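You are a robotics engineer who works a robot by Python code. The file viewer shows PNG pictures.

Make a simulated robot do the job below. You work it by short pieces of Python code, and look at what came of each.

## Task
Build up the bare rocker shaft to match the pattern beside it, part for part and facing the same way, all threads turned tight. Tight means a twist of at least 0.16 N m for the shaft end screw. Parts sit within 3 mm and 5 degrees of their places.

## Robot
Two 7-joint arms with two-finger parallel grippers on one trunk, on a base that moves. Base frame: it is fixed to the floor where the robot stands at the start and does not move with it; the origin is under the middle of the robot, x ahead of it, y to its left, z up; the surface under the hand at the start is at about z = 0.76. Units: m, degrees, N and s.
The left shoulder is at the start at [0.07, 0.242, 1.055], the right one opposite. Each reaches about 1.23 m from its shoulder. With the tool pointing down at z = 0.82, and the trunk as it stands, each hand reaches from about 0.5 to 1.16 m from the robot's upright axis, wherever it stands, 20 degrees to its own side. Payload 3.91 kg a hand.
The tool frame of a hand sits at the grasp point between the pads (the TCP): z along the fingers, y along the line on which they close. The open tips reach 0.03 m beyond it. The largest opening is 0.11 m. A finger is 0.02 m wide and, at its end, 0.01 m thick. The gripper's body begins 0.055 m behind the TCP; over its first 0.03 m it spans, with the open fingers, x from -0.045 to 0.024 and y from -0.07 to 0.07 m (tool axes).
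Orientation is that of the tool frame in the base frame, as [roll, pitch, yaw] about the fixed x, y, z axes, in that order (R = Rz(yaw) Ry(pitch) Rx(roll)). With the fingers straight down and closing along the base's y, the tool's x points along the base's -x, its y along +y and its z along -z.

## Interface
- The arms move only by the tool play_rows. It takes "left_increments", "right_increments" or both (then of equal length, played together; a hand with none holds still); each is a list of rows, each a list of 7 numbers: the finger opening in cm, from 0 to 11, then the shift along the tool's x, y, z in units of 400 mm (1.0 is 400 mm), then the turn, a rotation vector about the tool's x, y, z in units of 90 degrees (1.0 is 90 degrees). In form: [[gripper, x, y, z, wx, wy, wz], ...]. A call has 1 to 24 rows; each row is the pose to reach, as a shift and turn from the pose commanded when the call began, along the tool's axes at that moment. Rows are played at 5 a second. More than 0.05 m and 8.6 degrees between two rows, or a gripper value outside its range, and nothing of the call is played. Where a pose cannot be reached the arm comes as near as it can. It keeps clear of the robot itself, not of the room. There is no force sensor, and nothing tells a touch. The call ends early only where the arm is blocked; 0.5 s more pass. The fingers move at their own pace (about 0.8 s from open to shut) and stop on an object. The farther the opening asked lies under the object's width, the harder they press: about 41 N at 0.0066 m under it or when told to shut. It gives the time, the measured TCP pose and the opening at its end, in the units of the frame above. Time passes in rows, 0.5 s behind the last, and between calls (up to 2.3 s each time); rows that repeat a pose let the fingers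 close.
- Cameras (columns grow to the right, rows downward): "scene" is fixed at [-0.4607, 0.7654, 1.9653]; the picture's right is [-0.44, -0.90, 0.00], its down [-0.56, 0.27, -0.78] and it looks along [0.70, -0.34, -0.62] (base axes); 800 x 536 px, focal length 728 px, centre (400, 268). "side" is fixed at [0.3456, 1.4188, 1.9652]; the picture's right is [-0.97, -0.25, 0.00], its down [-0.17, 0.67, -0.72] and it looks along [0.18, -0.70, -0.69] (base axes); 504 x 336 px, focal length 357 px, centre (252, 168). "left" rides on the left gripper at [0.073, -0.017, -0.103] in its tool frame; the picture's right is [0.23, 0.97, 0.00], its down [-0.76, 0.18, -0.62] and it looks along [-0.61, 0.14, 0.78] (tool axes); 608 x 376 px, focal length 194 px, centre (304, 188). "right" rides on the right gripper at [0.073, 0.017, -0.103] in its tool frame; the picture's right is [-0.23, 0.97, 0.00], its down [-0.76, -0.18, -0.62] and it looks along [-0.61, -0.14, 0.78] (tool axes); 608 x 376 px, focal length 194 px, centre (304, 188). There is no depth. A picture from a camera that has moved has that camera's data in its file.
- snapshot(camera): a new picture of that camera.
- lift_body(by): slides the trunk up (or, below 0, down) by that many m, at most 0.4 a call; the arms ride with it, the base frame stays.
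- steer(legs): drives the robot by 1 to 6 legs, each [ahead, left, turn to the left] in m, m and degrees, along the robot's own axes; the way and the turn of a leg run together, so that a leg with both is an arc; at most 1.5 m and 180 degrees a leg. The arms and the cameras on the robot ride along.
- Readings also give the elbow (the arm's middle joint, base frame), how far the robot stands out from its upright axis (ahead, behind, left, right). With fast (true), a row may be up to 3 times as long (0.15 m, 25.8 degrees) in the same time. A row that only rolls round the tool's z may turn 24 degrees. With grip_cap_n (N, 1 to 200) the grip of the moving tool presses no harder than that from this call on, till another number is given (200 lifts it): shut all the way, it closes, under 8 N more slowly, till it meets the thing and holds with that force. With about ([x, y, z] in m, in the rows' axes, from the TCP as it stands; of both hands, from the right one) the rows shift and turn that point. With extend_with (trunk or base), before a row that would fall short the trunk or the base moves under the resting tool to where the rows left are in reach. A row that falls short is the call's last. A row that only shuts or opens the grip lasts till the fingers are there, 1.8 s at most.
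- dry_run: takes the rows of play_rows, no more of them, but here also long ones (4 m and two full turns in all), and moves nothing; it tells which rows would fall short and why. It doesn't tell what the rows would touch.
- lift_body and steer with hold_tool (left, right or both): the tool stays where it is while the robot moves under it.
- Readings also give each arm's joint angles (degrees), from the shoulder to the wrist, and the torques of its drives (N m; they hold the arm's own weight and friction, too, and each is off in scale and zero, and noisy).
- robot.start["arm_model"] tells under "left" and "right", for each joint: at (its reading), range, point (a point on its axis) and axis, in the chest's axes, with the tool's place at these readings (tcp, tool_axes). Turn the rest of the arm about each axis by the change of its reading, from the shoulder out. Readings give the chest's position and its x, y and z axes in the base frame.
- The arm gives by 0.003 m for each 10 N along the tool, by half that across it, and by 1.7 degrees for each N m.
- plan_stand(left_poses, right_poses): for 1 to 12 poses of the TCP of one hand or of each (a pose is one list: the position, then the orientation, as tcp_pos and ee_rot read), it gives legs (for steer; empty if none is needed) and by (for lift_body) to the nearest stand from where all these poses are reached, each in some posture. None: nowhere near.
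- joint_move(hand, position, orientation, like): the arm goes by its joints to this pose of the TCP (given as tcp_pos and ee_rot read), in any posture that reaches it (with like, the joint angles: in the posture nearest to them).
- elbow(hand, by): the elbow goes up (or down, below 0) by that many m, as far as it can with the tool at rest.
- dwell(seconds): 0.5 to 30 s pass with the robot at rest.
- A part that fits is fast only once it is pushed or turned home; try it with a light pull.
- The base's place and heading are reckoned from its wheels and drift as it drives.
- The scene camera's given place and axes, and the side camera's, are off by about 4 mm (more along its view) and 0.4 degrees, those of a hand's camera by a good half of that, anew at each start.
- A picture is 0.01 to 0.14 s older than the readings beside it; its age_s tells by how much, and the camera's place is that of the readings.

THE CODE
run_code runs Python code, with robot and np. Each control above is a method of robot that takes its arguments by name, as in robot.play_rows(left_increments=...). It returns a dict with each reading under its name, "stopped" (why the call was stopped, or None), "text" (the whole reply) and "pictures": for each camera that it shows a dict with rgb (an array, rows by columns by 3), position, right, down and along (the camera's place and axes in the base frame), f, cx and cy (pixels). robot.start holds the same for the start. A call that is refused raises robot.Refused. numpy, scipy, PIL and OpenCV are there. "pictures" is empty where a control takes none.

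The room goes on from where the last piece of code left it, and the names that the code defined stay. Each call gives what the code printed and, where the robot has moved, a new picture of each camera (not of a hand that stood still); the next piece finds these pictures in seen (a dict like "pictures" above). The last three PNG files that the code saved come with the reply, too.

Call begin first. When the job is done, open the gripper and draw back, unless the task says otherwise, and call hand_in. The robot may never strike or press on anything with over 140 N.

Request:
begin()

```text
The code runs in /workdir/runs/start0.
time: 0.0
left_tcp_pos: [0.5828, 0.6985, 1.2201]
left_ee_rot: [-180.0, 0.0, 180.0]
left_grip_width: 0.1099
left_joint angles: [3.2, 113.1, 14.2, 93.6, 114.7, -104.3, 9.1]
left_joint torques: [18.94, 38.45, 18.67, -7.15, 0.06, -0.16, -0.19]
left_elbow: [0.0946, 0.7367, 1.2789]
right_tcp_pos: [0.6342, 0.0959, 1.1925]
right_ee_rot: [-179.9, 0.0, -180.0]
right_grip_width: 0.11
right_joint angles: [100.3, 15.8, -64.7, 99.9, -74.4, 115.2, -90.2]
right_joint torques: [47.68, -1.98, 24.33, -6.05, -0.19, 0.58, 0.01]
right_elbow: [0.5871, -0.3585, 1.1639]
trunk travel left (down, up): [-0.5, 0.44]
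robot x, y, heading: [0.0004, 0.0021, 0.1]
stands out: [0.704, 0.27, 0.826, 0.436]
chest position: [0.0088, 0.004, 1.0551]
chest axes: [[1.0, 0.0, -0.0078], [0.0, 1.0, -0.0045], [0.0078, 0.0045, 1.0]]
at 0 s; pictures: scene, right, left, side
```

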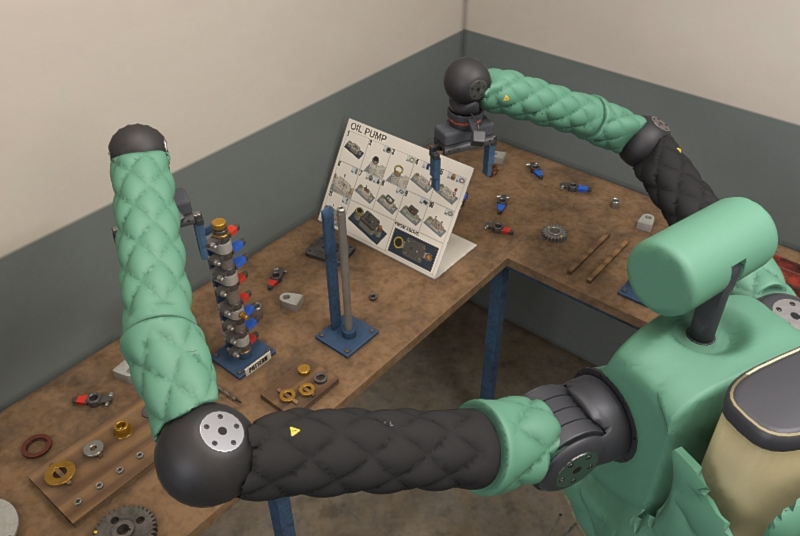

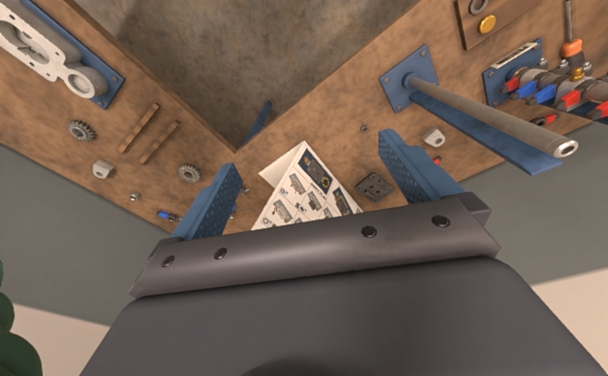

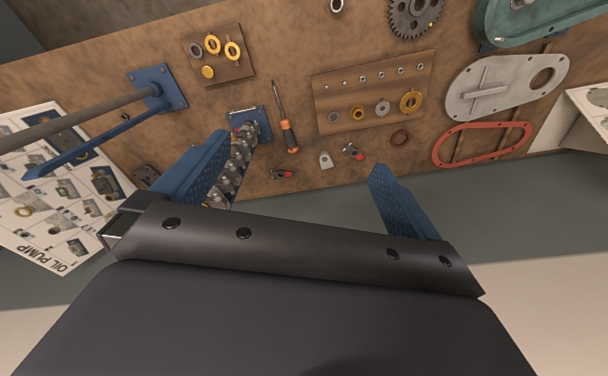

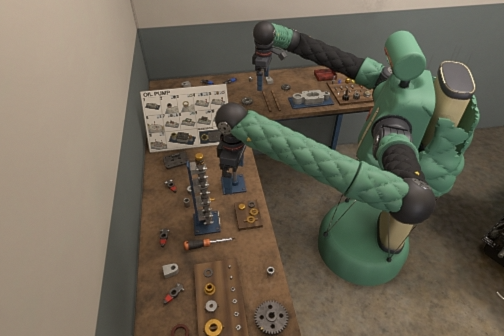

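```python
import numpy as np, cv2
from PIL import Image
print(robot.start.keys())
P=robot.start['pictures']
for k,v in P.items():
    print(k,{a:(b if a!='rgb' else b.shape) for a,b in v.items()})
print(robot.start['arm_model'])
def crop(p,box,name,s=4):
    im=Image.fromarray(p['rgb'] if isinstance(p,dict) else p).crop(box)
    im=im.resize((int(im.width*s),int(im.height*s)),Image.BICUBIC); im.save(name)
crop(P['scene'],(170,190,400,420),'a.png',5)
crop(P['scene'],(420,120,720,320),'b.png',4)
crop(P['side'],(130,60,400,336),'c.png',4)
```

```text
dict_keys(['stopped', 'text', 'time', 'left_tcp_pos', 'left_ee_rot', 'left_grip_width', 'left_joint angles', 'left_joint torques', 'left_elbow', 'right_tcp_pos', 'right_ee_rot', 'right_grip_width', 'right_joint angles', 'right_joint torques', 'right_elbow', 'trunk travel left (down, up)', 'robot x, y, heading', 'stands out', 'chest position', 'chest axes', 'pictures', 'arm_model'])
scene {'position': array([-0.4607,  0.7654,  1.9653]), 'right': array([-0.4404, -0.8978,  0.    ]), 'down': array([-0.5596,  0.2745, -0.782 ]), 'along': array([ 0.7021, -0.3444, -0.6233]), 'f': 728.4, 'cx': 400.0, 'cy': 268.0, 'age_s': 0.093, 'rgb': (536, 800, 3)}
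right {'position': array([0.5613, 0.1126, 1.2956]), 'right': array([ 0.2278,  0.9737, -0.0027]), 'down': array([ 0.7623, -0.1767,  0.6226]), 'along': array([ 0.6057, -0.1439, -0.7826]), 'f': 194.2, 'cx': 304.0, 'cy': 188.0, 'age_s': 0.032, 'rgb': (376, 608, 3)}
left {'position': array([0.51  , 0.683 , 1.3231]), 'right': array([-2.263e-01,  9.741e-01, -1.000e-04]), 'down': array([0.7617, 0.1769, 0.6233]), 'along': array([ 0.6071,  0.141 , -0.782 ]), 'f': 194.2, 'cx': 304.0, 'cy': 188.0, 'age_s': 0.044, 'rgb': (376, 608, 3)}
side {'position': array([0.3456, 1.4188, 1.9652]), 'right': array([-0.9691, -0.2468,  0.    ]), 'down': array([-0.1712,  0.6724, -0.7201]), 'along': array([ 0.1777, -0.6979, -0.6938]), 'f': 357.3, 'cx': 252.0, 'cy': 168.0, 'age_s': 0.095, 'rgb': (336, 504, 3)}
{'left': {'at': [3.16, 113.11, 14.22, 93.6, 114.69, -104.34, 9.07], 'range': [[-66.0, 170.0], [-23.0, 147.0], [-147.0, 147.0], [2.0, 144.0], [-164.0, 164.0], [-115.0, 115.0], [-172.0, 172.0]], 'point': [[0.0617, 0.1511, 0.0019], [0.0617, 0.2377, 0.0023], [0.0577, 0.3867, 0.0665], [0.0837, 0.7305, 0.227], [0.2373, 0.7395, 0.284], [0.5607, 0.6869, 0.3724], [0.5615, 0.6873, 0.3174]], 'axis': [[0.0, -1.0, -0.0045], [0.998, -0.0002, 0.0629], [0.0247, -0.918, -0.3958], [0.3012, 0.3844, -0.8726], [-0.9529, 0.1552, -0.2606], [-0.1578, -0.9874, -0.0108], [-0.0148, -0.0086, 0.9999]], 'slides': [False, False, False, False, False, False, False], 'tcp': [0.5635, 0.6885, 0.1824], 'tool_axes': [[-0.9999, 0.0004, -0.0148], [0.0003, 1.0, 0.0086], [0.0148, 0.0086, -0.9999]]}, 'right': {'at': [100.32, 15.82, -64.67, 99.93, -74.39, 115.18, -90.2], 'range': [[-66.0, 170.0], [-23.0, 147.0], [-147.0, 147.0], [2.0, 144.0], [-164.0, 164.0], [-115.0, 115.0], [-172.0, 172.0]], 'point': [[0.0617, -0.1606, 0.0005], [0.0617,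 -0.2473, 0.0001], [0.2151, -0.2916, 0.0291], [0.5789, -0.3629, 0.1141], [0.614, -0.2233, 0.1927], [0.6129, 0.0827, 0.3395], [0.6137, 0.0832, 0.2845]], 'axis': [[0.0, -1.0, -0.0045], [0.1868, 0.0045, -0.9824], [0.9452, -0.2734, 0.1785], [-0.2834, -0.4156, 0.8643], [-0.0033, 0.9016, 0.4325], [-0.9999, 0.0035, -0.0148], [0.0148, 0.0078, -0.9999]], 'slides': [False, False, False, False, False, False, False], 'tcp': [0.6157, 0.0842, 0.1495], 'tool_axes': [[-0.9999, 0.0001, -0.0148], [0.0, 1.0, 0.0078], [0.0148, 0.0078, -0.9999]]}}
at 0 s; pictures: a.png, b.png, c.png
```

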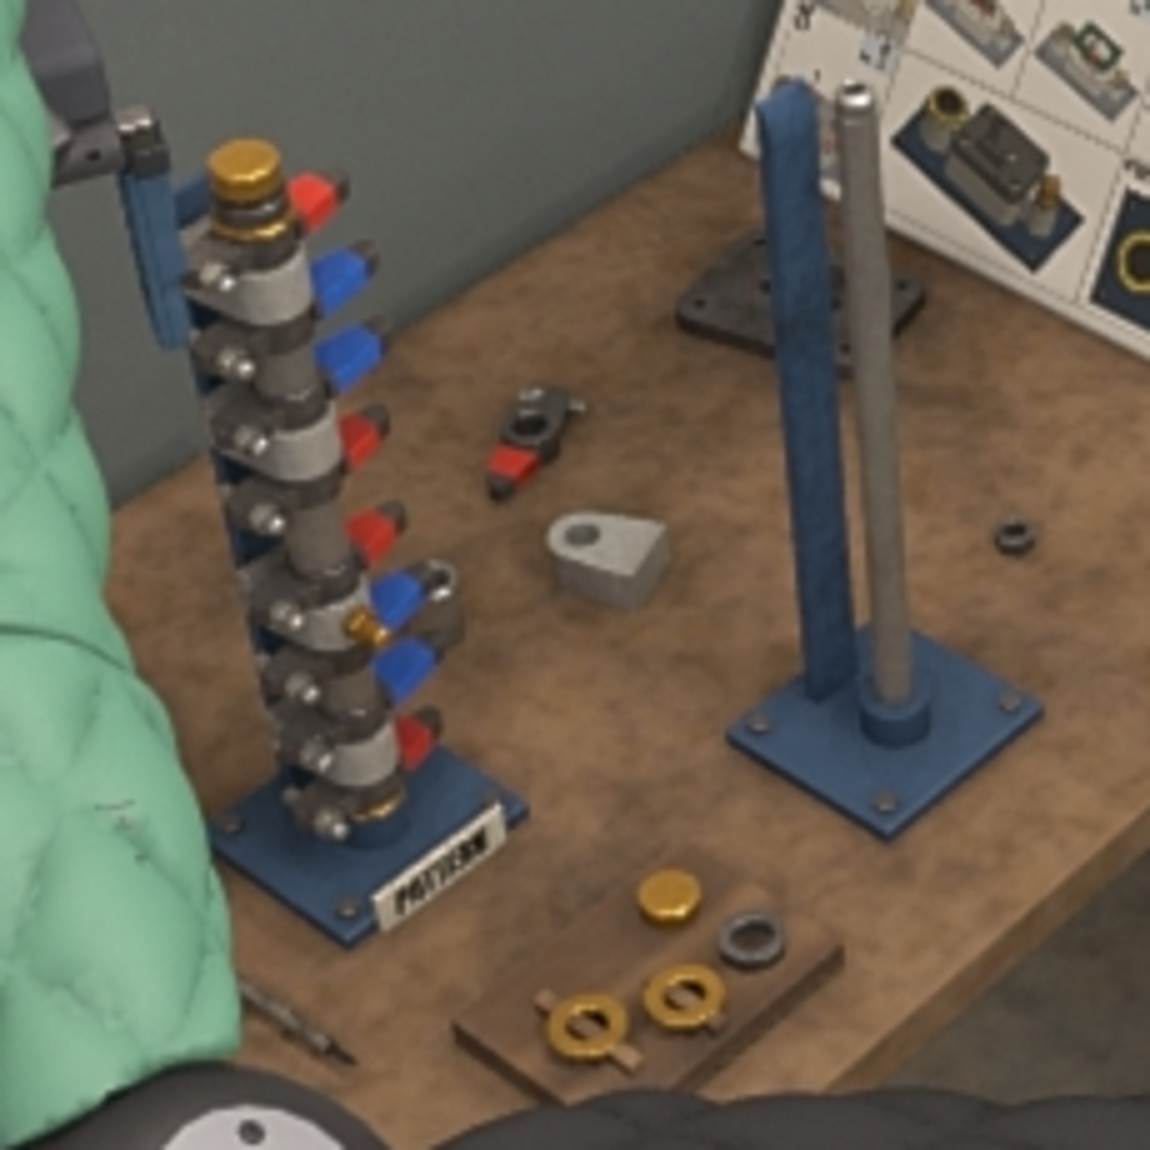

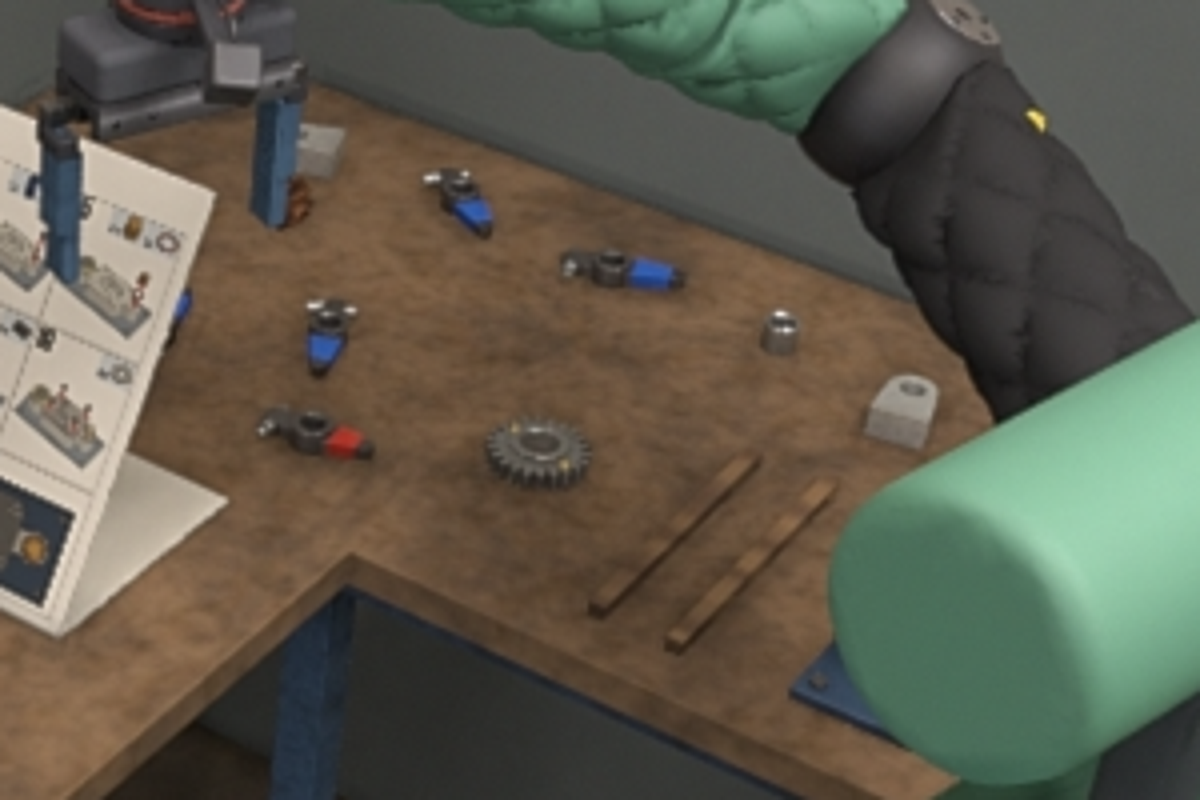

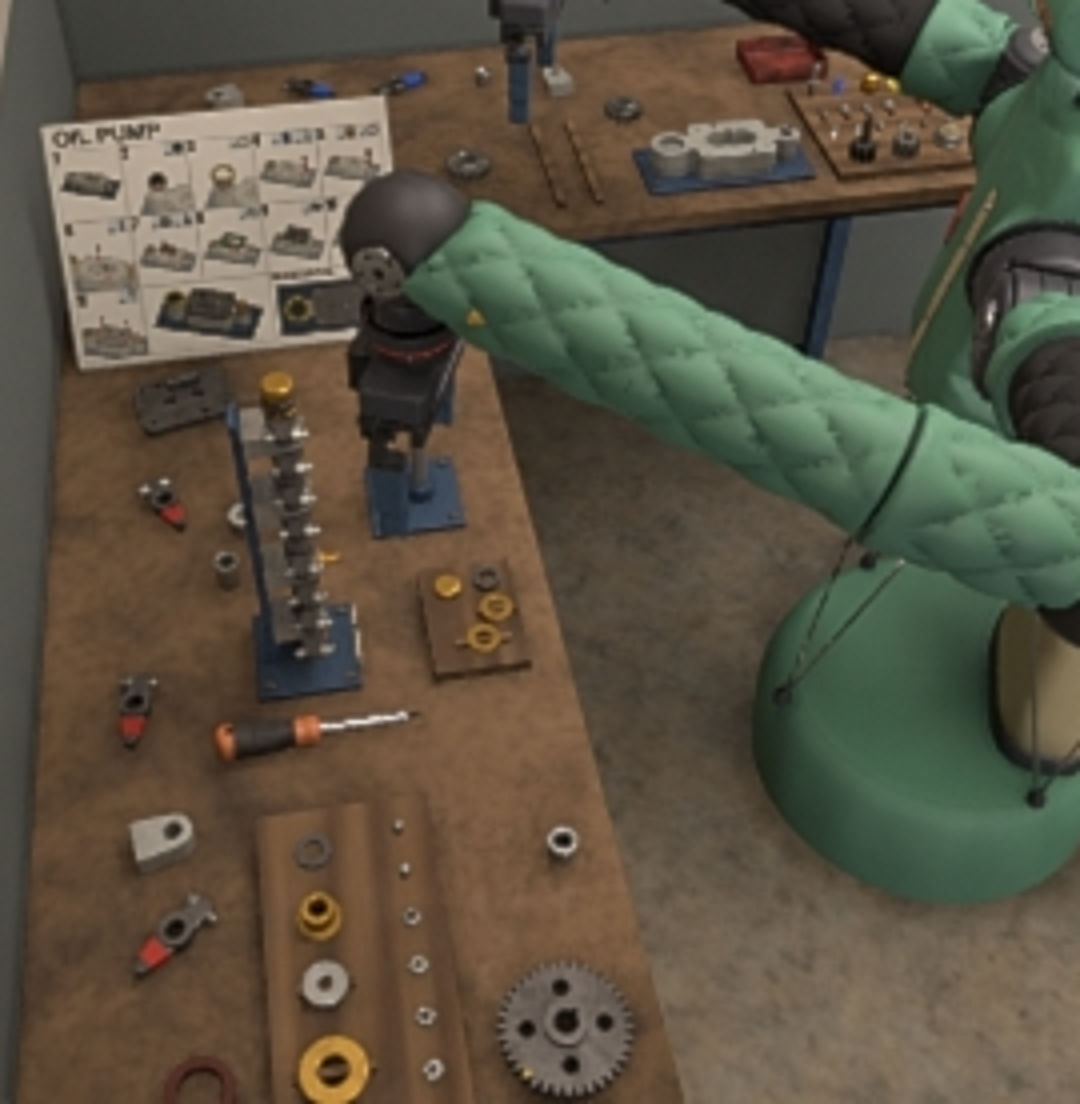

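```python
from scipy.spatial.transform import Rotation as Rot
np.set_printoptions(precision=4,suppress=True,linewidth=150)
def ray(p,u,v):
    d=np.array(p['along'])+(u-p['cx'])/p['f']*np.array(p['right'])+(v-p['cy'])/p['f']*np.array(p['down'])
    return np.array(p['position'],float), d/np.linalg.norm(d)
def onz(p,u,v,z):
    o,d=ray(p,u,v); return o+d*(z-o[2])/d[2]
def proj(p,X):
    X=np.asarray(X,float)-p['position']
    z=X@p['along']
    return np.stack([p['cx']+p['f']*(X@p['right'])/z,p['cy']+p['f']*(X@p['down'])/z],-1)
def tri(obs):
    A=np.zeros((3,3));b=np.zeros(3)
    for p,u,v in obs:
        o,d=ray(p,u,v);M=np.eye(3)-np.outer(d,d);A+=M;b+=M@o
    X=np.linalg.solve(A,b)
    return X,[proj(p,X)-[u,v] for p,u,v in obs]
S=P['scene'];D=P['side']
print('shaft top',tri([(S,170+855/5,190+95/5),(P['right'],566,149)]))
print('pattern top',tri([(S,170+245/5,190+160/5),(D,130+277/4,60+383/4)]))
print('screw',tri([(S,170+668/5,190+890/5),(D,130+447/4,60+585/4),(P['left'],207.5,72),(P['right'],487,24)]))
print('ring',tri([(S,170+750/5,190+935/5),(D,130+486/4,60+576/4),(P['left'],196,50),(P['right'],478,4)]))
print('gear',tri([(S,420+540/4,120+443/4),(D,130+467/4,60+160/4),(P['right'],189,173)]))
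print('corner',tri([(S,420+352/4,120+553/4),(P['right'],234,152)]))
def ortho(p,z,x0,x1,y0,y1,res=0.002):
    # image up = +x, left = +y
    xs=np.arange(x1,x0,-res);ys=np.arange(y1,y0,-res)
    X,Y=np.meshgrid(xs,ys,indexing='ij')
    W=np.stack([X,Y,np.full_like(X,z)],-1)
    uv=proj(p,W).astype(np.float32)
    dep=(W-p['position'])@p['along']
    im=cv2.remap(p['rgb'],uv[...,0]-0.5,uv[...,1]-0.5,cv2.INTER_CUBIC)
    im[dep<=0]=0
    return im
def grid(im,x0,x1,y0,y1,res,step=0.1):
    im=im.copy()
    for x in np.arange(np.ceil(x0/step)*step,x1,step):
        r=int(round((x1-x)/res)); cv2.line(im,(0,r),(8,r),(255,255,0),1); cv2.putText(im,'%.2f'%x,(10,r+4),0,0.4,(255,255,0),1)
        for y in np.arange(np.ceil(y0/step)*step,y1,step):
            c=int(round((y1-y)/res)); cv2.drawMarker(im,(c,r),(255,255,0),cv2.MARKER_CROSS,5,1)
    for y in np.arange(np.ceil(y0/step)*step,y1,step):
        c=int(round((y1-y)/res)); cv2.putText(im,'%.2f'%y,(c-14,14),0,0.4,(255,255,0),1)
    return im
b=(-0.2,1.5,-1.0,1.4)
Image.fromarray(grid(ortho(S,0.76,*b),*b,0.002)).save('a.png')
Image.fromarray(grid(ortho(D,0.76,*b),*b,0.002)).save('b.png')
```

```text
shaft top (array([0.699 , 0.3293, 1.1336]), [array([0.4546, 0.8986]), array([1.4589, 1.8804])])
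pattern top (array([0.7519, 0.5687, 1.1394]), [array([-0.5925,  1.9657]), array([-0.3247, -1.1547])])
screw (array([0.6324, 0.4704, 0.789 ]), [array([-2.0312,  3.2783]), array([-0.0076, -0.8204]), array([-2.1839, -0.5459]), array([0.1022, 1.6626])])
ring (array([0.5954, 0.4461, 0.7852]), [array([-1.9124,  3.066 ]), array([ 0.0272, -0.5704]), array([-2.5849, -0.039 ]), array([0.2729, 0.9707])])
gear (array([ 0.8227, -0.3359,  0.7809]), [array([-2.1706,  3.2379]), array([ 0.3433, -0.5228]), array([-1.6297,  1.969 ])])
corner (array([ 0.7758, -0.1528,  0.7895]), [array([-1.698 ,  0.4379]), array([-1.6595, -0.031 ])])
at 0 s; pictures: a.png, b.png
```

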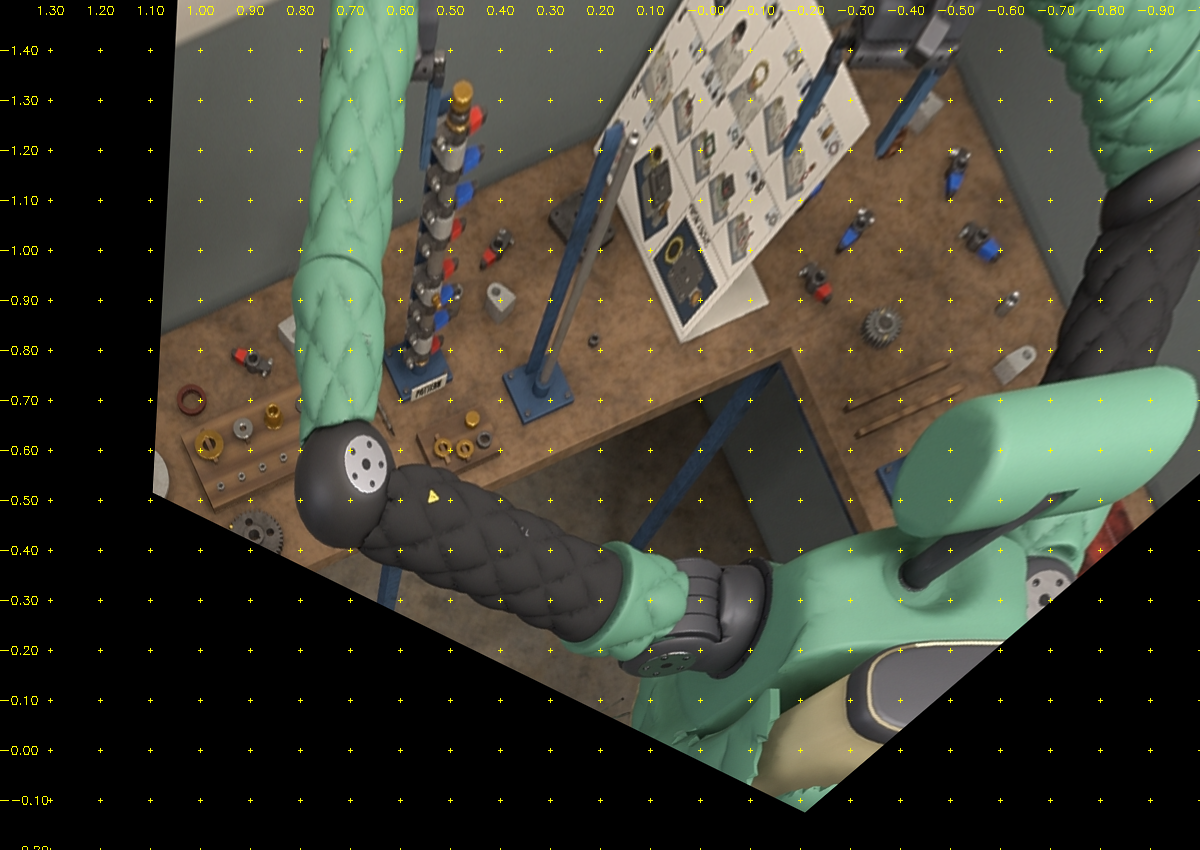

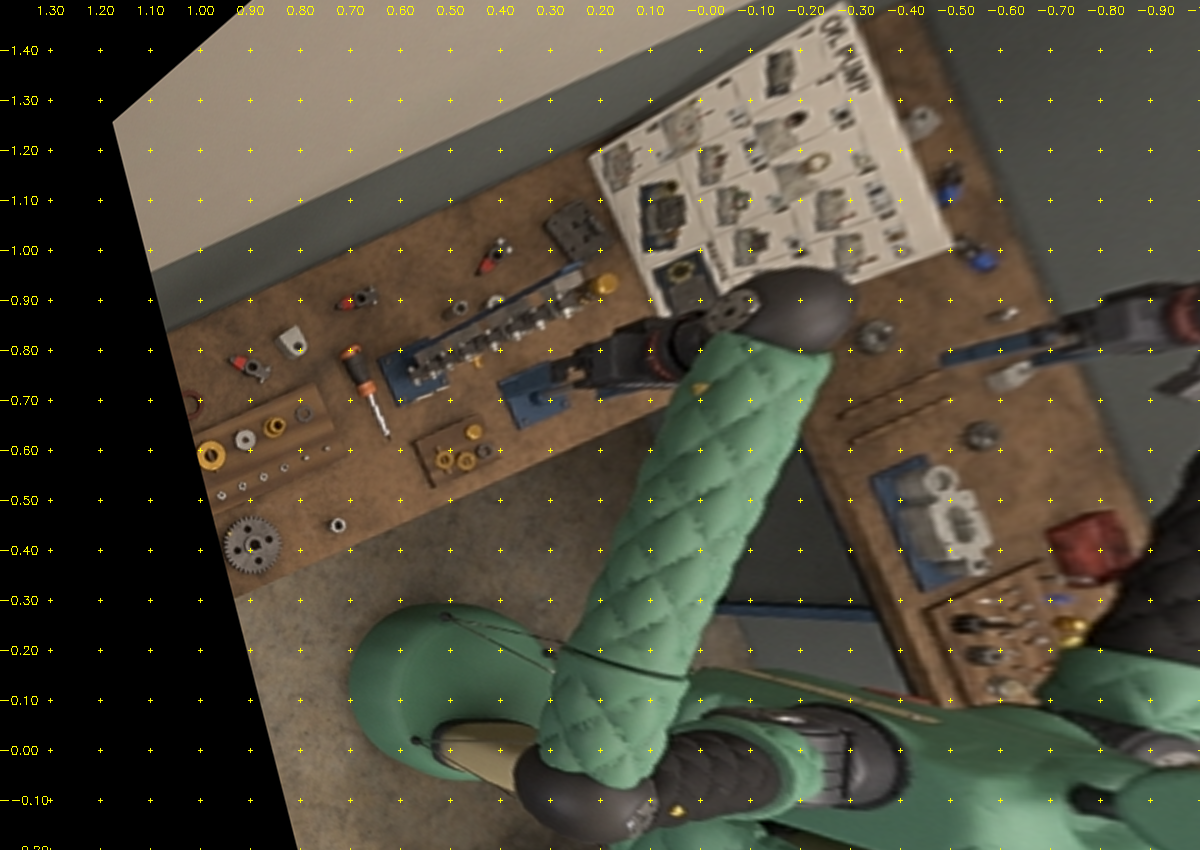

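```python
lib = r'''
import numpy as np, cv2, pickle, os
from PIL import Image
from scipy.spatial.transform import Rotation as Rot, Slerp
from scipy.optimize import least_squares
AM=robot.start['arm_model']
ST=dict(robot.start)
def upd(r):
    for k,v in r.items():
        if k not in('pictures','text'): ST[k]=v
    return r
def pose(h):
    return np.array(ST[h+'_tcp_pos'],float), Rot.from_euler('xyz',ST[h+'_ee_rot'],degrees=True).as_matrix()
def eul(R): return [float(a) for a in Rot.from_matrix(R).as_euler('xyz',degrees=True)]
def Rz(a): return Rot.from_euler('z',a,degrees=True).as_matrix()
def RT(az,el,roll=0):
    a,e=np.radians([az,el])
    z=np.array([np.cos(e)*np.cos(a),np.cos(e)*np.sin(a),-np.sin(e)])
    x=np.array([np.sin(e)*np.cos(a),np.sin(e)*np.sin(a),np.cos(e)])
    return np.stack([x,np.cross(z,x),z],1)@Rz(roll)
def rodr(k,t):
    K=np.array([[0,-k[2],k[1]],[k[2],0,-k[0]],[-k[1],k[0],0]])
    return np.eye(3)+np.sin(t)*K+(1-np.cos(t))*K@K
def chest():
    return np.array(ST['chest position'],float),np.array(ST['chest axes'],float).T
def fk(h,q,ch=None,full=False):
    m=AM[h]; R=np.eye(3); t=np.zeros(3); pts=[];ax=[]
    for i in range(7):
        p=np.array(m['point'][i]);k=np.array(m['axis'][i]);k=k/np.linalg.norm(k)
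        pts.append(R@p+t);ax.append(R@k)
        Ri=rodr(k,np.radians(q[i]-m['at'][i]))
        t=R@(p-Ri@p)+t; R=R@Ri
    c,C=ch if ch is not None else chest()
    pos=c+C@(R@np.array(m['tcp'])+t); Rt=C@R@np.array(m['tool_axes']).T
    if full: return pos,Rt,np.array([c+C@p for p in pts]),np.array([C@a for a in ax])
    return pos,Rt
def ik(h,p,R,q0,ch=None,elbz=None,it=80):
    rg=np.array(AM[h]['range']);q=np.clip(np.array(q0,float),rg[:,0]+2,rg[:,1]-2)
    for i in range(it):
        pp,RR,pts,ax=fk(h,q,ch,True)
        e=np.r_[p-pp,0.3*Rot.from_matrix(R@RR.T).as_rotvec()]
        J=np.vstack([np.cross(ax,pp-pts).T,0.3*ax.T])
        if elbz is not None:
            je=np.cross(ax,pts[3]-pts)[:,2];je[3:]=0
            w=0.3 if i<it-15 else 0.0
            J=np.vstack([J,w*je]);e=np.r_[e,w*(elbz-pts[3][2])]
        dq=np.linalg.solve(J.T@J+1e-4*np.eye(7),J.T@e)
        m=np.abs(dq).max()
        if m>0.3:dq*=0.3/m
        q=np.clip(q+np.degrees(dq),rg[:,0]+1,rg[:,1]-1)
        if m<1e-4 and (elbz is None or i>=it-15):break
    pp,RR,pts,ax=fk(h,q,ch,True)
    err=np.linalg.norm(np.r_[p-pp,0.3*Rot.from_matrix(R@RR.T).as_rotvec()])
    return q,err,pts[3]
def margin(h,q):
    rg=np.array(AM[h]['range']);return np.minimum(q-rg[:,0],rg[:,1]-q).min()
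def iks(h,p,R,n=30,ch=None,elbz=None,seed=0):
    rg=np.array(AM[h]['range']);g=np.random.default_rng(seed);out=[]
    for i in range(n):
        q,e,el=ik(h,p,R,g.uniform(rg[:,0],rg[:,1])*0.8,ch,elbz)
        if e<0.002 and not any(np.abs(q-o[0]).max()<15 for o in out): out.append((q,el,margin(h,q)))
    return sorted(out,key=lambda o:-o[2])
'''
open('lib1.py','w').write(lib); exec(lib)
for h in('left','right'):
    print(fk(h,ST[h+'_joint angles']),pose(h))
A0=23.8
nn=np.array([np.cos(np.radians(A0)),np.sin(np.radians(A0)),0]);uu=np.array([-nn[1],nn[0],0]);zz=np.array([0,0,1.])
PAT=np.array([0.752,0.569,0]);SH=np.array([0.699,0.329,0])
for h,p,R in [('left',PAT-0.1*nn+1.1*zz,RT(A0,0)),('left',PAT-0.1*nn+0.86*zz,RT(A0,10)),('right',SH-0.1*nn+1.1*zz,RT(A0,20)),('right',np.array([0.95,-0.4,0.95]),RT(0,45))]:
    print(h,p)
    for o in iks(h,p,R,elbz=1.1): print('  ',np.round(o[0]),np.round(o[1],2),round(o[2]))
```

```text
(array([0.5737, 0.6934, 1.2301]), array([[-1.    , -0.0002,  0.008 ],
       [-0.0003,  1.    ,  0.0036],
       [-0.008 ,  0.0036, -1.    ]])) (array([0.5828, 0.6985, 1.2201]), array([[-1.,  0., -0.],
       [ 0.,  1., -0.],
       [ 0., -0., -1.]]))
(array([0.6259, 0.089 , 1.199 ]), array([[-1.    ,  0.0003,  0.0065],
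       [ 0.0003,  1.    ,  0.0025],
       [-0.0065,  0.0025, -1.0001]])) (array([0.6342, 0.0959, 1.1925]), array([[-1.    , -0.    ,  0.    ],
       [-0.    ,  1.    , -0.0017],
       [-0.    , -0.0017, -1.    ]]))
left [0.6605 0.5286 1.1   ]
   [ -2.  94.   6. 135.   6. -69. -90.] [0.11 0.78 1.1 ] 9
   [  26.   22.   20.  135.    4.  -77. -171.] [0.32 0.46 0.63] 1
   [ 152.   89. -146.  135.    6.  -69.  -94.] [0.11 0.78 1.07] 1
   [-65.  91.  71. 135.   6. -70. -94.] [0.11 0.78 1.06] 1
left [0.6605 0.5286 0.86  ]
   [-45.  99.  20. 131. -10. -71. -68.] [0.17 0.77 1.1 ] 13
   [  85.   86. -107.  131.  -10.  -69.  -77.] [0.14 0.78 1.04] 13
   [ 122.   84. -146.  131.  -10.  -70.  -72.] [0.15 0.78 1.07] 1
right [0.6075 0.2886 1.1   ]
   [ 94.   5. -80. 118.  28. -92. -96.] [ 0.61 -0.25  1.1 ] 23
   [  94.    5.  -80.  118. -152.   92.   84.] [ 0.61 -0.25  1.1 ] 12
right [ 0.95 -0.4   0.95]
   [  99.   56.  -99.   94. -117.   54.   49.] [ 0.4  -0.67  1.1 ] 47
   [  99.   56.  -99.   94.   63.  -54. -131.] [ 0.4  -0.67  1.1 ] 41
at 0 s; pictures: none, as the robot has not moved
```

```python
lib2 = r'''
CMD={h:pose(h) for h in('left','right')}
GR={'left':11.0,'right':11.0}
PICS=globals().get('PICS',{})
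def rows_for(h,wps,g=None,step=0.04,astep=7.5,base=None):
    p0,R0=base if base is not None else CMD[h]
    out=[];pp,RR=p0,R0
    for w in wps:
        p,R=w[0],w[1]
        p=pp if p is None else np.array(p,float);R=RR if R is None else R
        st=w[2] if len(w)>2 else step
        rv=Rot.from_matrix(RR.T@R).as_rotvec()
        n=max(1,int(np.ceil(np.linalg.norm(p-pp)/st-1e-6)),int(np.ceil(np.degrees(np.linalg.norm(rv))/astep-1e-6)))
        for i in range(1,n+1):
            out.append((pp+(p-pp)*i/n,RR@Rot.from_rotvec(rv*i/n).as_matrix()))
        pp,RR=p,R
    return out
def torow(base,p,R,g):
    p0,R0=base
    return [float(g)]+[float(a) for a in R0.T@(p-p0)/0.4]+[float(a) for a in Rot.from_matrix(R0.T@R).as_rotvec()/(np.pi/2)]
def err(h):
    p,R=pose(h);pc,Rc=CMD[h]
    return (p-pc)*1000,np.degrees(Rot.from_matrix(R@Rc.T).as_rotvec())
def status(h):
    e,a=err(h)
    print(h,'pos',pose(h)[0],'err mm',np.round(e,1),'deg',np.round(a,1),'w',ST[h+'_grip_width'],'q',np.round(ST[h+'_joint angles']),'elb',np.round(ST[h+'_elbow'],2))
LAST=None
def play(h,poses,g=None,quiet=False,**kw):
    global LAST
    if g is not None: GR[h]=g
    i=0
    while i<len(poses):
        ch=[]
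        while i+len(ch)<len(poses) and len(ch)<24:
            c=poses[i+len(ch)]
            if ch and np.linalg.norm(Rot.from_matrix(CMD[h][1].T@c[1]).as_rotvec())>np.radians(170):break
            ch.append(c)
        i+=len(ch)
        rows=[torow(CMD[h],p,R,GR[h]) for p,R in ch]
        r=upd(robot.play_rows(**{h+'_increments':rows},**kw));LAST=r
        if r['stopped']:
            print('STOPPED',r['stopped']);print(r['text'][:600]);CMD[h]=pose(h);status(h);raise RuntimeError('stopped')
        CMD[h]=(ch[-1][0].copy(),ch[-1][1].copy())
        e,a=err(h)
        if np.linalg.norm(e)>12:
            print('large error',e,a);print(r['text'][:600]);raise RuntimeError('error')
    if not quiet: status(h)
    return r
def go(h,p=None,R=None,g=None,step=0.04,astep=7.5,hold=0,**kw):
    ps=rows_for(h,[(p,R)],step=step,astep=astep)
    return play(h,ps+[ps[-1]]*hold,g,**kw)
def path(h,wps,g=None,step=0.04,astep=7.5,hold=0,**kw):
    ps=rows_for(h,wps,step=step,astep=astep)
    return play(h,ps+[ps[-1]]*hold,g,**kw)
def grip(h,g,n=1,**kw):
    return play(h,[CMD[h]]*n,g,**kw)
def dry(h,wps):
    ps=rows_for(h,wps,step=0.15,astep=25)[:24]
    r=robot.dry_run(**{h+'_increments':[torow(CMD[h],p,R,GR[h]) for p,R in ps]})
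    print(r['text']);return r
def jm(h,p,R,like=None):
    kw={} if like is None else {'like':[float(a) for a in like]}
    r=upd(robot.joint_move(hand=h,position=[float(a) for a in p],orientation=eul(R),**kw))
    if r['stopped']:
        print('STOPPED',r['text'][:600]);CMD[h]=pose(h);raise RuntimeError('stopped')
    CMD[h]=(np.array(p,float),R.copy());status(h);return r
def snap(c,name=None):
    r=robot.snapshot(camera=c);upd(r);p=r['pictures'][c]
    if c in('left','right'):p['tool']=pose(c);p['cmd']=CMD[c];p['hand']=c;p['w']=ST[c+'_grip_width']
    if name:PICS[name]=p
    return p
def save(im,name,s=1):
    im=Image.fromarray(im['rgb'] if isinstance(im,dict) else im)
    if s!=1: im=im.resize((int(im.width*s),int(im.height*s)),Image.BICUBIC)
    im.save(name)
'''
open('lib2.py','w').write(lib2); exec(lib2)
print('poster TL',tri([(S,349,118),(D,140.5,91.5)]))
print('poster TR',tri([(S,474,167),(D,226.5,84.5)]))
print('poster BR',onz(S,436,278,0.76),'BL',onz(D,150,152,0.76),'foot',onz(S,477,245,0.76))
r=dry('right',[(np.array([0.85,-0.35,1.19]),None)])
```

```text
poster TL (array([1.2461, 0.0864, 1.0304]), [array([-0.3427,  1.6451]), array([-0.2613, -0.9642])])
poster TR (array([ 0.8624, -0.0856,  1.0299]), [array([-0.8139,  3.1281]), array([-0.3418, -1.6127])])
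poster BR [0.818  0.0335 0.76  ] BL [1.1873 0.2209 0.76  ] foot [ 0.8948 -0.1366  0.76  ]
every row is in reach
at 0 s; pictures: scene, side
```

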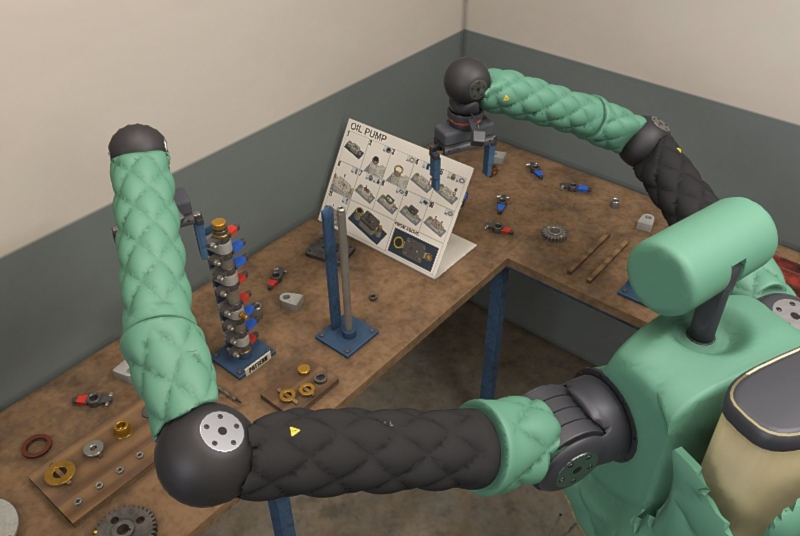

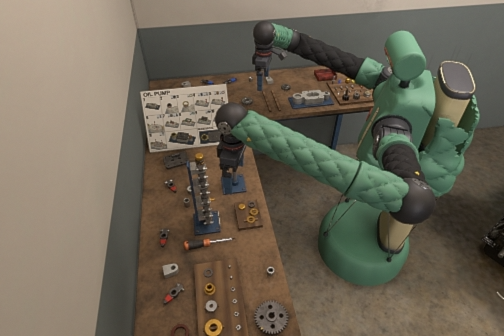

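```python
go('right',np.array([0.72,-0.33,1.19]))
p=snap('right','r0');save(p,'a.png',2)
r=jm('right',np.array([0.95,-0.36,1.10]),RT(0,55),like=[99,56,-99,94,63,-54,-131])
p=snap('right','r1');save(p,'b.png',2)
```

```text
right pos [ 0.7173 -0.3321  1.1897] err mm [-2.7 -2.1 -0.3] deg [-0.   0.1  0. ] w 0.11 q [ 121.   55.  -95.  100.  -69.  107. -132.] elb [ 0.37 -0.66  1.23]
right pos [ 0.9497 -0.3603  1.0991] err mm [-0.3 -0.3 -0.9] deg [-0.2  0.1  0. ] w 0.11 q [ 110.   50.  -97.   88.   80.  -71. -140.] elb [ 0.42 -0.64  1.18]
at 9 s; pictures: scene, right, side, a.png, b.png
```

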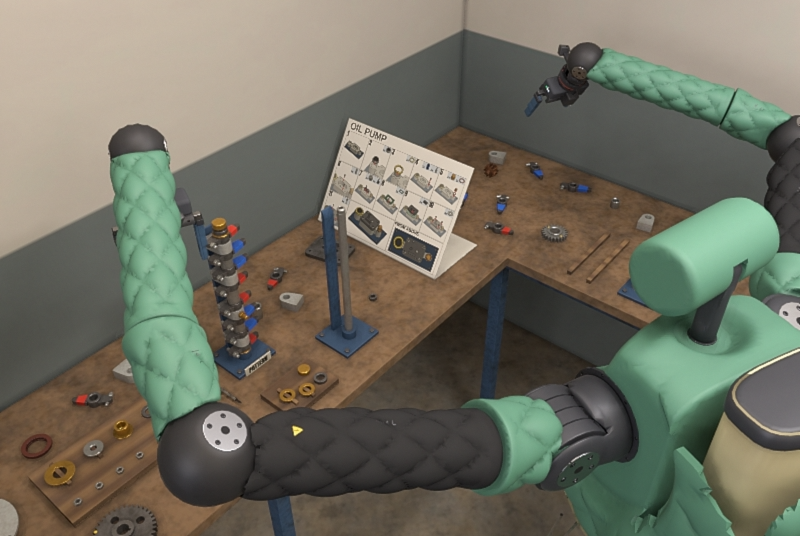

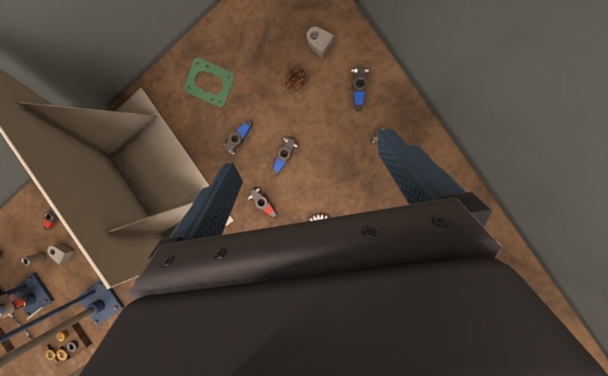

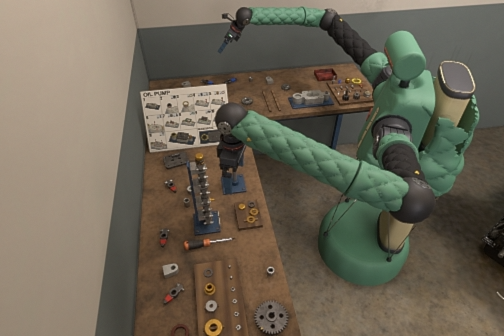

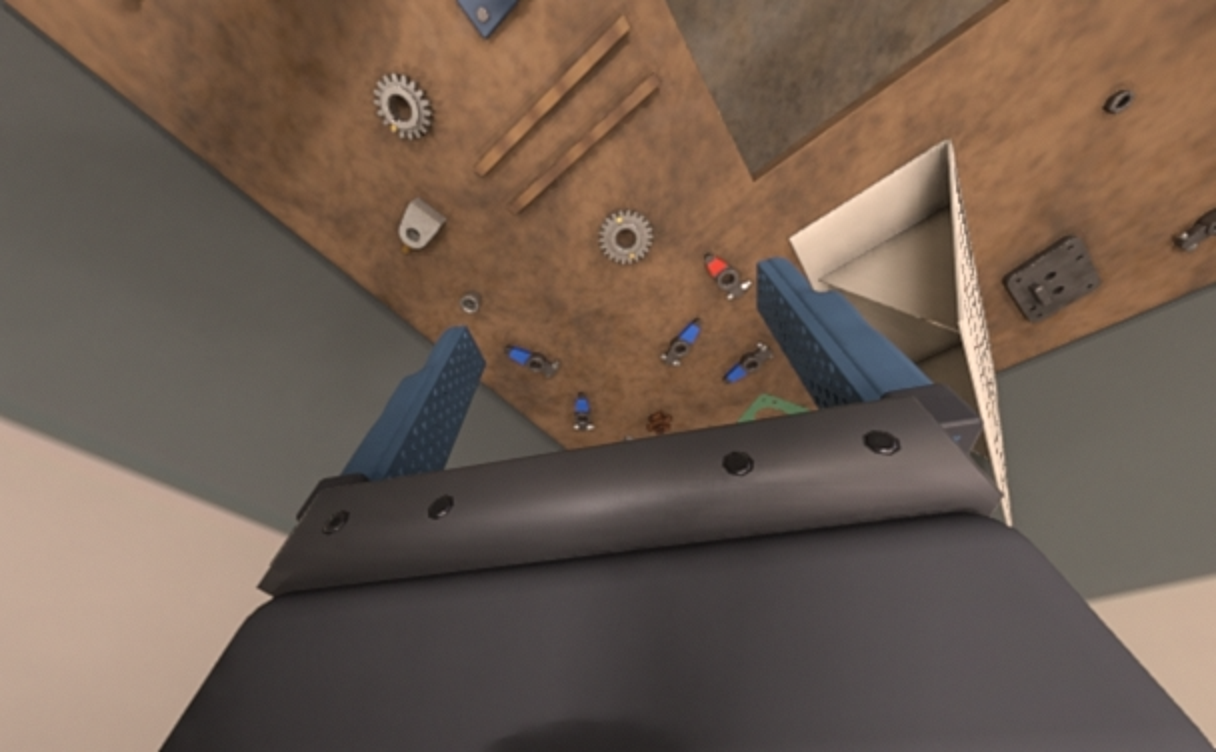

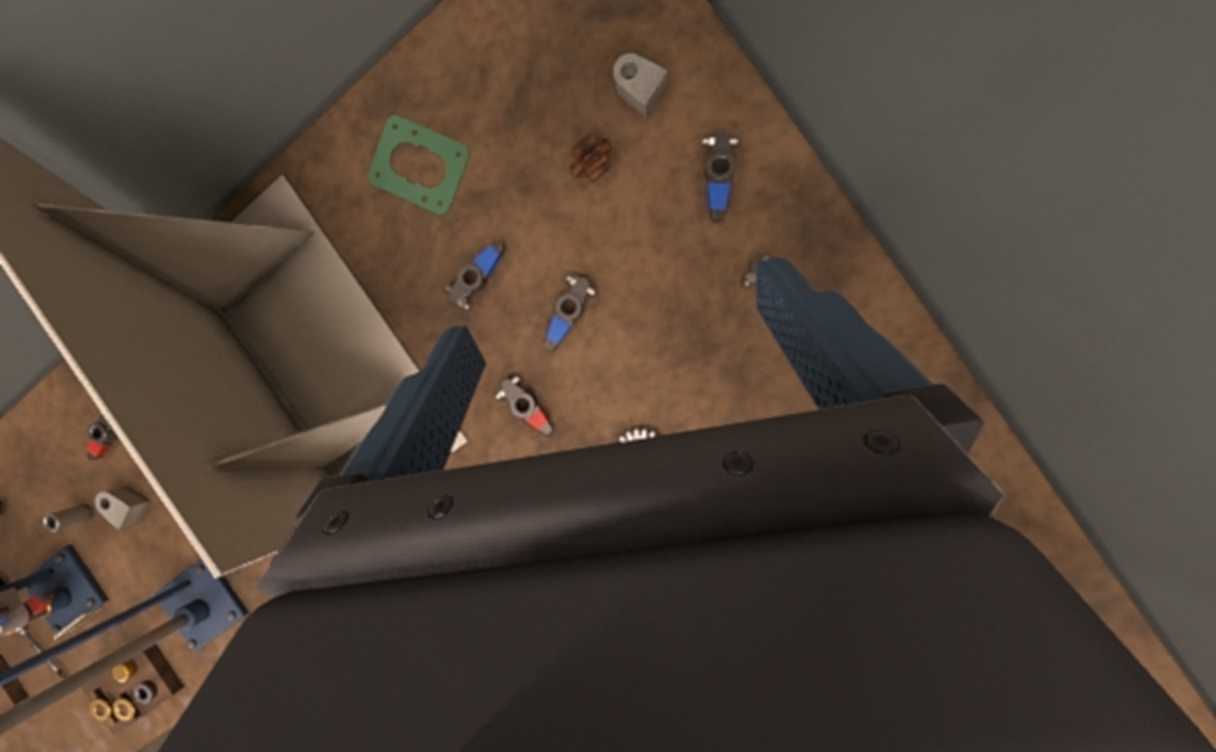

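```python
go('left',np.array([0.55,0.70,1.27]))
tp=PAT-0.14*nn+1.26*zz
for o in iks('left',tp,RT(A0,15),elbz=1.1): print('  ',np.round(o[0]),np.round(o[1],2),round(o[2]))
r=jm('left',tp,RT(A0,15),like=[10,95,6,130,6,-69,-90])
p=snap('left','l1');save(p,'a.png',2)
```

```text
left pos [0.5485 0.6983 1.2727] err mm [-1.5 -1.7  2.7] deg [-0.1  0.1  0. ] w 0.1099 q [  11.  120.    5.   93.  121. -103.    5.] elb [0.06 0.71 1.33]
   [ 114.   84.  -80.  131. -135.   83.   64.] [0.15 0.77 1.1 ] 13
   [ 114.   84.  -80.  131.   45.  -83. -116.] [0.15 0.77 1.1 ] 13
   [  54.   30.   12.  131.   10. -114. -171.] [0.47 0.52 0.81] 1
   [ -65.   96.   99.  131.   45.  -83. -116.] [0.15 0.77 1.1 ] 1
   [ -65.   96.   99.  131. -135.   83.   64.] [0.15 0.77 1.1 ] 1
left pos [0.6239 0.5118 1.2601] err mm [-0.  -0.7  0.1] deg [-0.  -0.2  0. ] w 0.1099 q [ 16. 118.   4. 132.  50. -62. -95.] elb [0.03 0.72 1.32]
at 14 s; pictures: scene, left, side, a.png
```

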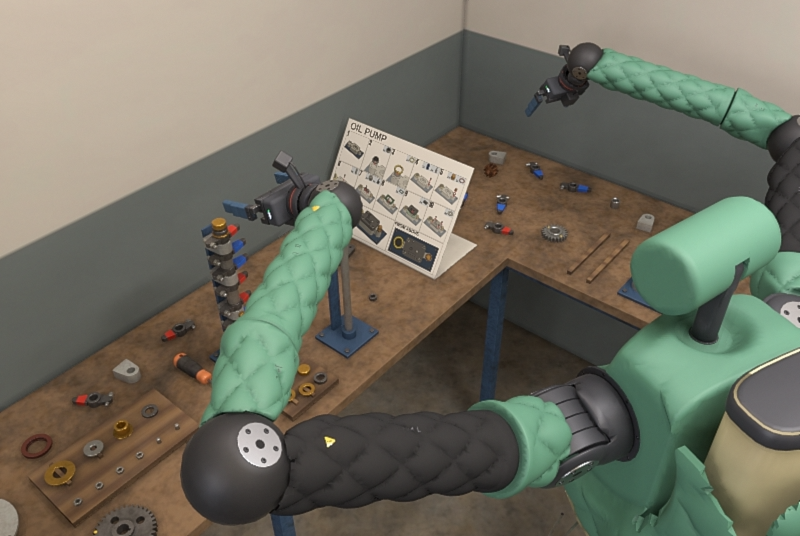

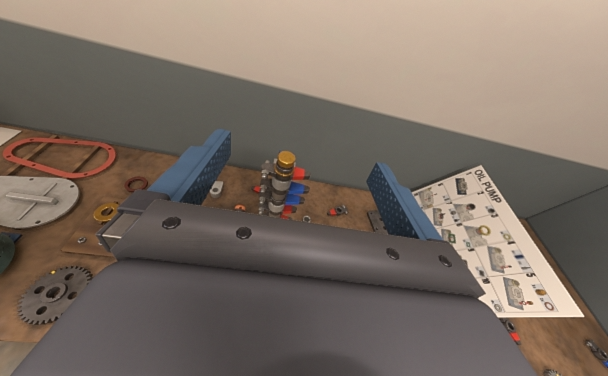

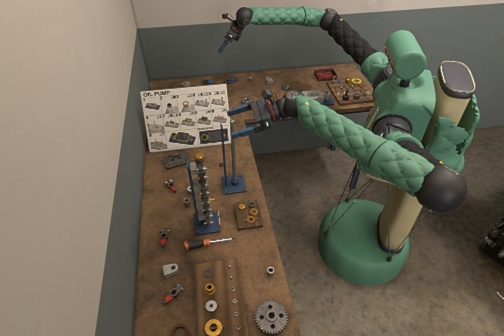

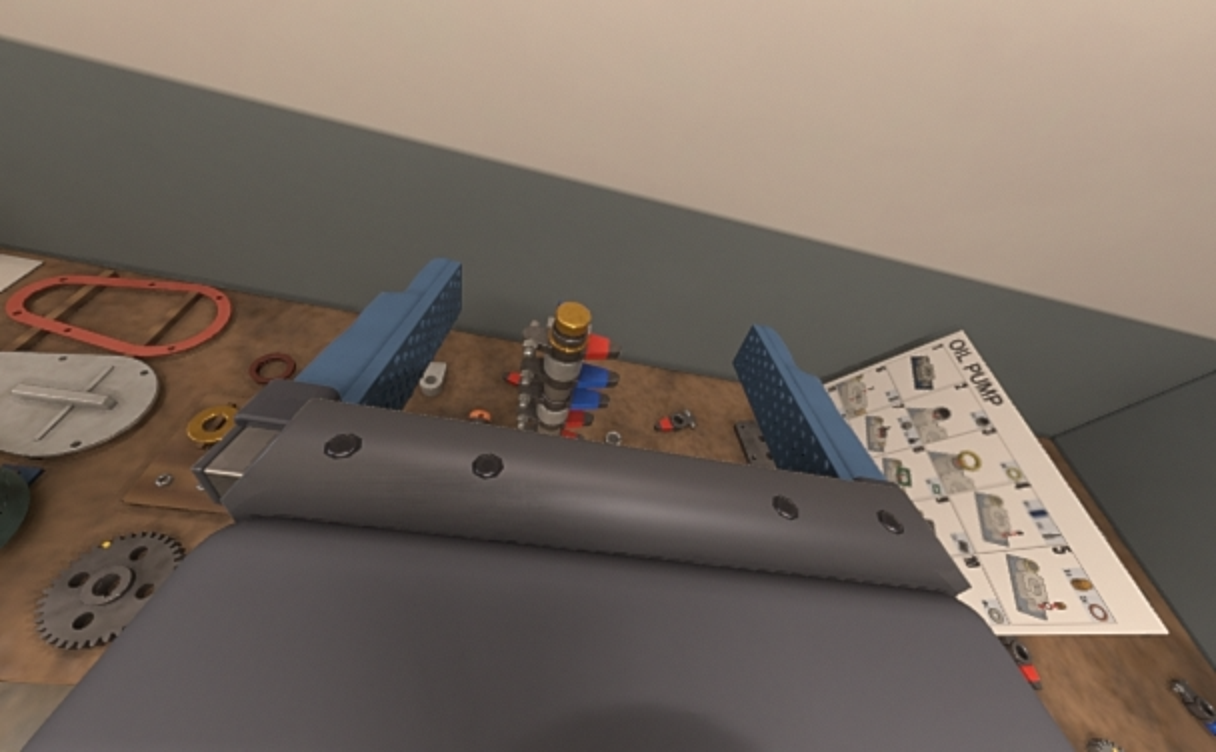

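```python
go('left',PAT-0.10*nn+1.09*zz,RT(A0,0))
snap('left','l2')
for i,z in enumerate([1.09,1.01,0.93,0.86]):
    go('left',PAT-0.06*nn+z*zz,RT(A0,0))
    snap('left','pf%d'%i)
def planeview(p,O,ex,ey,x0,x1,y0,y1,res,interp=cv2.INTER_CUBIC):
    xs=np.arange(x0,x1-1e-9,res)+res/2;ys=np.arange(y1,y0+1e-9,-res)-res/2
    X,Y=np.meshgrid(xs,ys)
    W=O+X[...,None]*ex+Y[...,None]*ey
    uv=proj(p,W).astype(np.float32)
    im=cv2.remap(p['rgb'],uv[...,0]-0.5,uv[...,1]-0.5,interp)
    im[((W-p['position'])@p['along'])<=0]=0
    return im
def ticks(im,x0,x1,y0,y1,res,step=0.01,cross=False):
    im=im.copy();c=(255,255,0)
    for y in np.arange(np.ceil(y0/step-1e-6)*step,y1+1e-9,step):
        r=int(round((y1-y)/res-0.5));cv2.line(im,(0,r),(8,r),c,1);cv2.putText(im,'%d'%round(y*1000),(10,r+4),0,0.4,c,1)
        if cross:
            for x in np.arange(np.ceil(x0/step-1e-6)*step,x1+1e-9,step):
                cv2.drawMarker(im,(int(round((x-x0)/res-0.5)),r),c,cv2.MARKER_CROSS,3,1)
    for x in np.arange(np.ceil(x0/step-1e-6)*step,x1+1e-9,step):
        r=int(round((x-x0)/res-0.5));cv2.line(im,(r,0),(r,8),c,1);cv2.putText(im,'%d'%round(x*1000),(r-8,20),0,0.35,c,1)
    return im
def pv(p,O,ex,ey,b,res,step=0.01,cross=False):
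    return ticks(planeview(p,O,ex,ey,*b,res),*b,res,step,cross)
ims=[pv(PICS['pf%d'%i],PAT,-uu,zz,(-0.06,0.06,z-0.08,z+0.08),0.0002) for i,z in enumerate([1.09,1.01,0.93,0.86])]
save(np.hstack(ims[:2]),'a.png');save(np.hstack(ims[2:]),'b.png')
```

```text
left pos [0.6594 0.5278 1.0888] err mm [-1.1 -0.8 -1.2] deg [-0.2 -0.1 -0. ] w 0.1099 q [  4. 101.  -3. 136.   4. -69. -81.] elb [0.1  0.77 1.15]
left pos [0.697  0.5444 1.0909] err mm [-0.1 -0.4  0.9] deg [-0.3 -0.1 -0.1] w 0.1099 q [ -6. 106.   4. 131.   4. -66. -76.] elb [0.12 0.76 1.2 ]
left pos [0.6969 0.5457 1.0097] err mm [-0.2  0.9 -0.3] deg [-0.4 -0.1 -0.1] w 0.1099 q [-18. 104.   6. 131.  -6. -69. -70.] elb [0.14 0.77 1.17]
left pos [0.6966 0.5426 0.9297] err mm [-0.5 -2.2 -0.3] deg [-0.2  0.  -0.1] w 0.1099 q [-32. 106.   9. 129. -14. -72. -62.] elb [0.18 0.76 1.17]
left pos [0.6964 0.5446 0.8594] err mm [-0.7 -0.2 -0.6] deg [-0.3 -0.1  0. ] w 0.1099 q [-45. 109.  13. 127. -20. -77. -53.] elb [0.23 0.75 1.16]
at 20 s; pictures: scene, left, side, a.png, b.png
```

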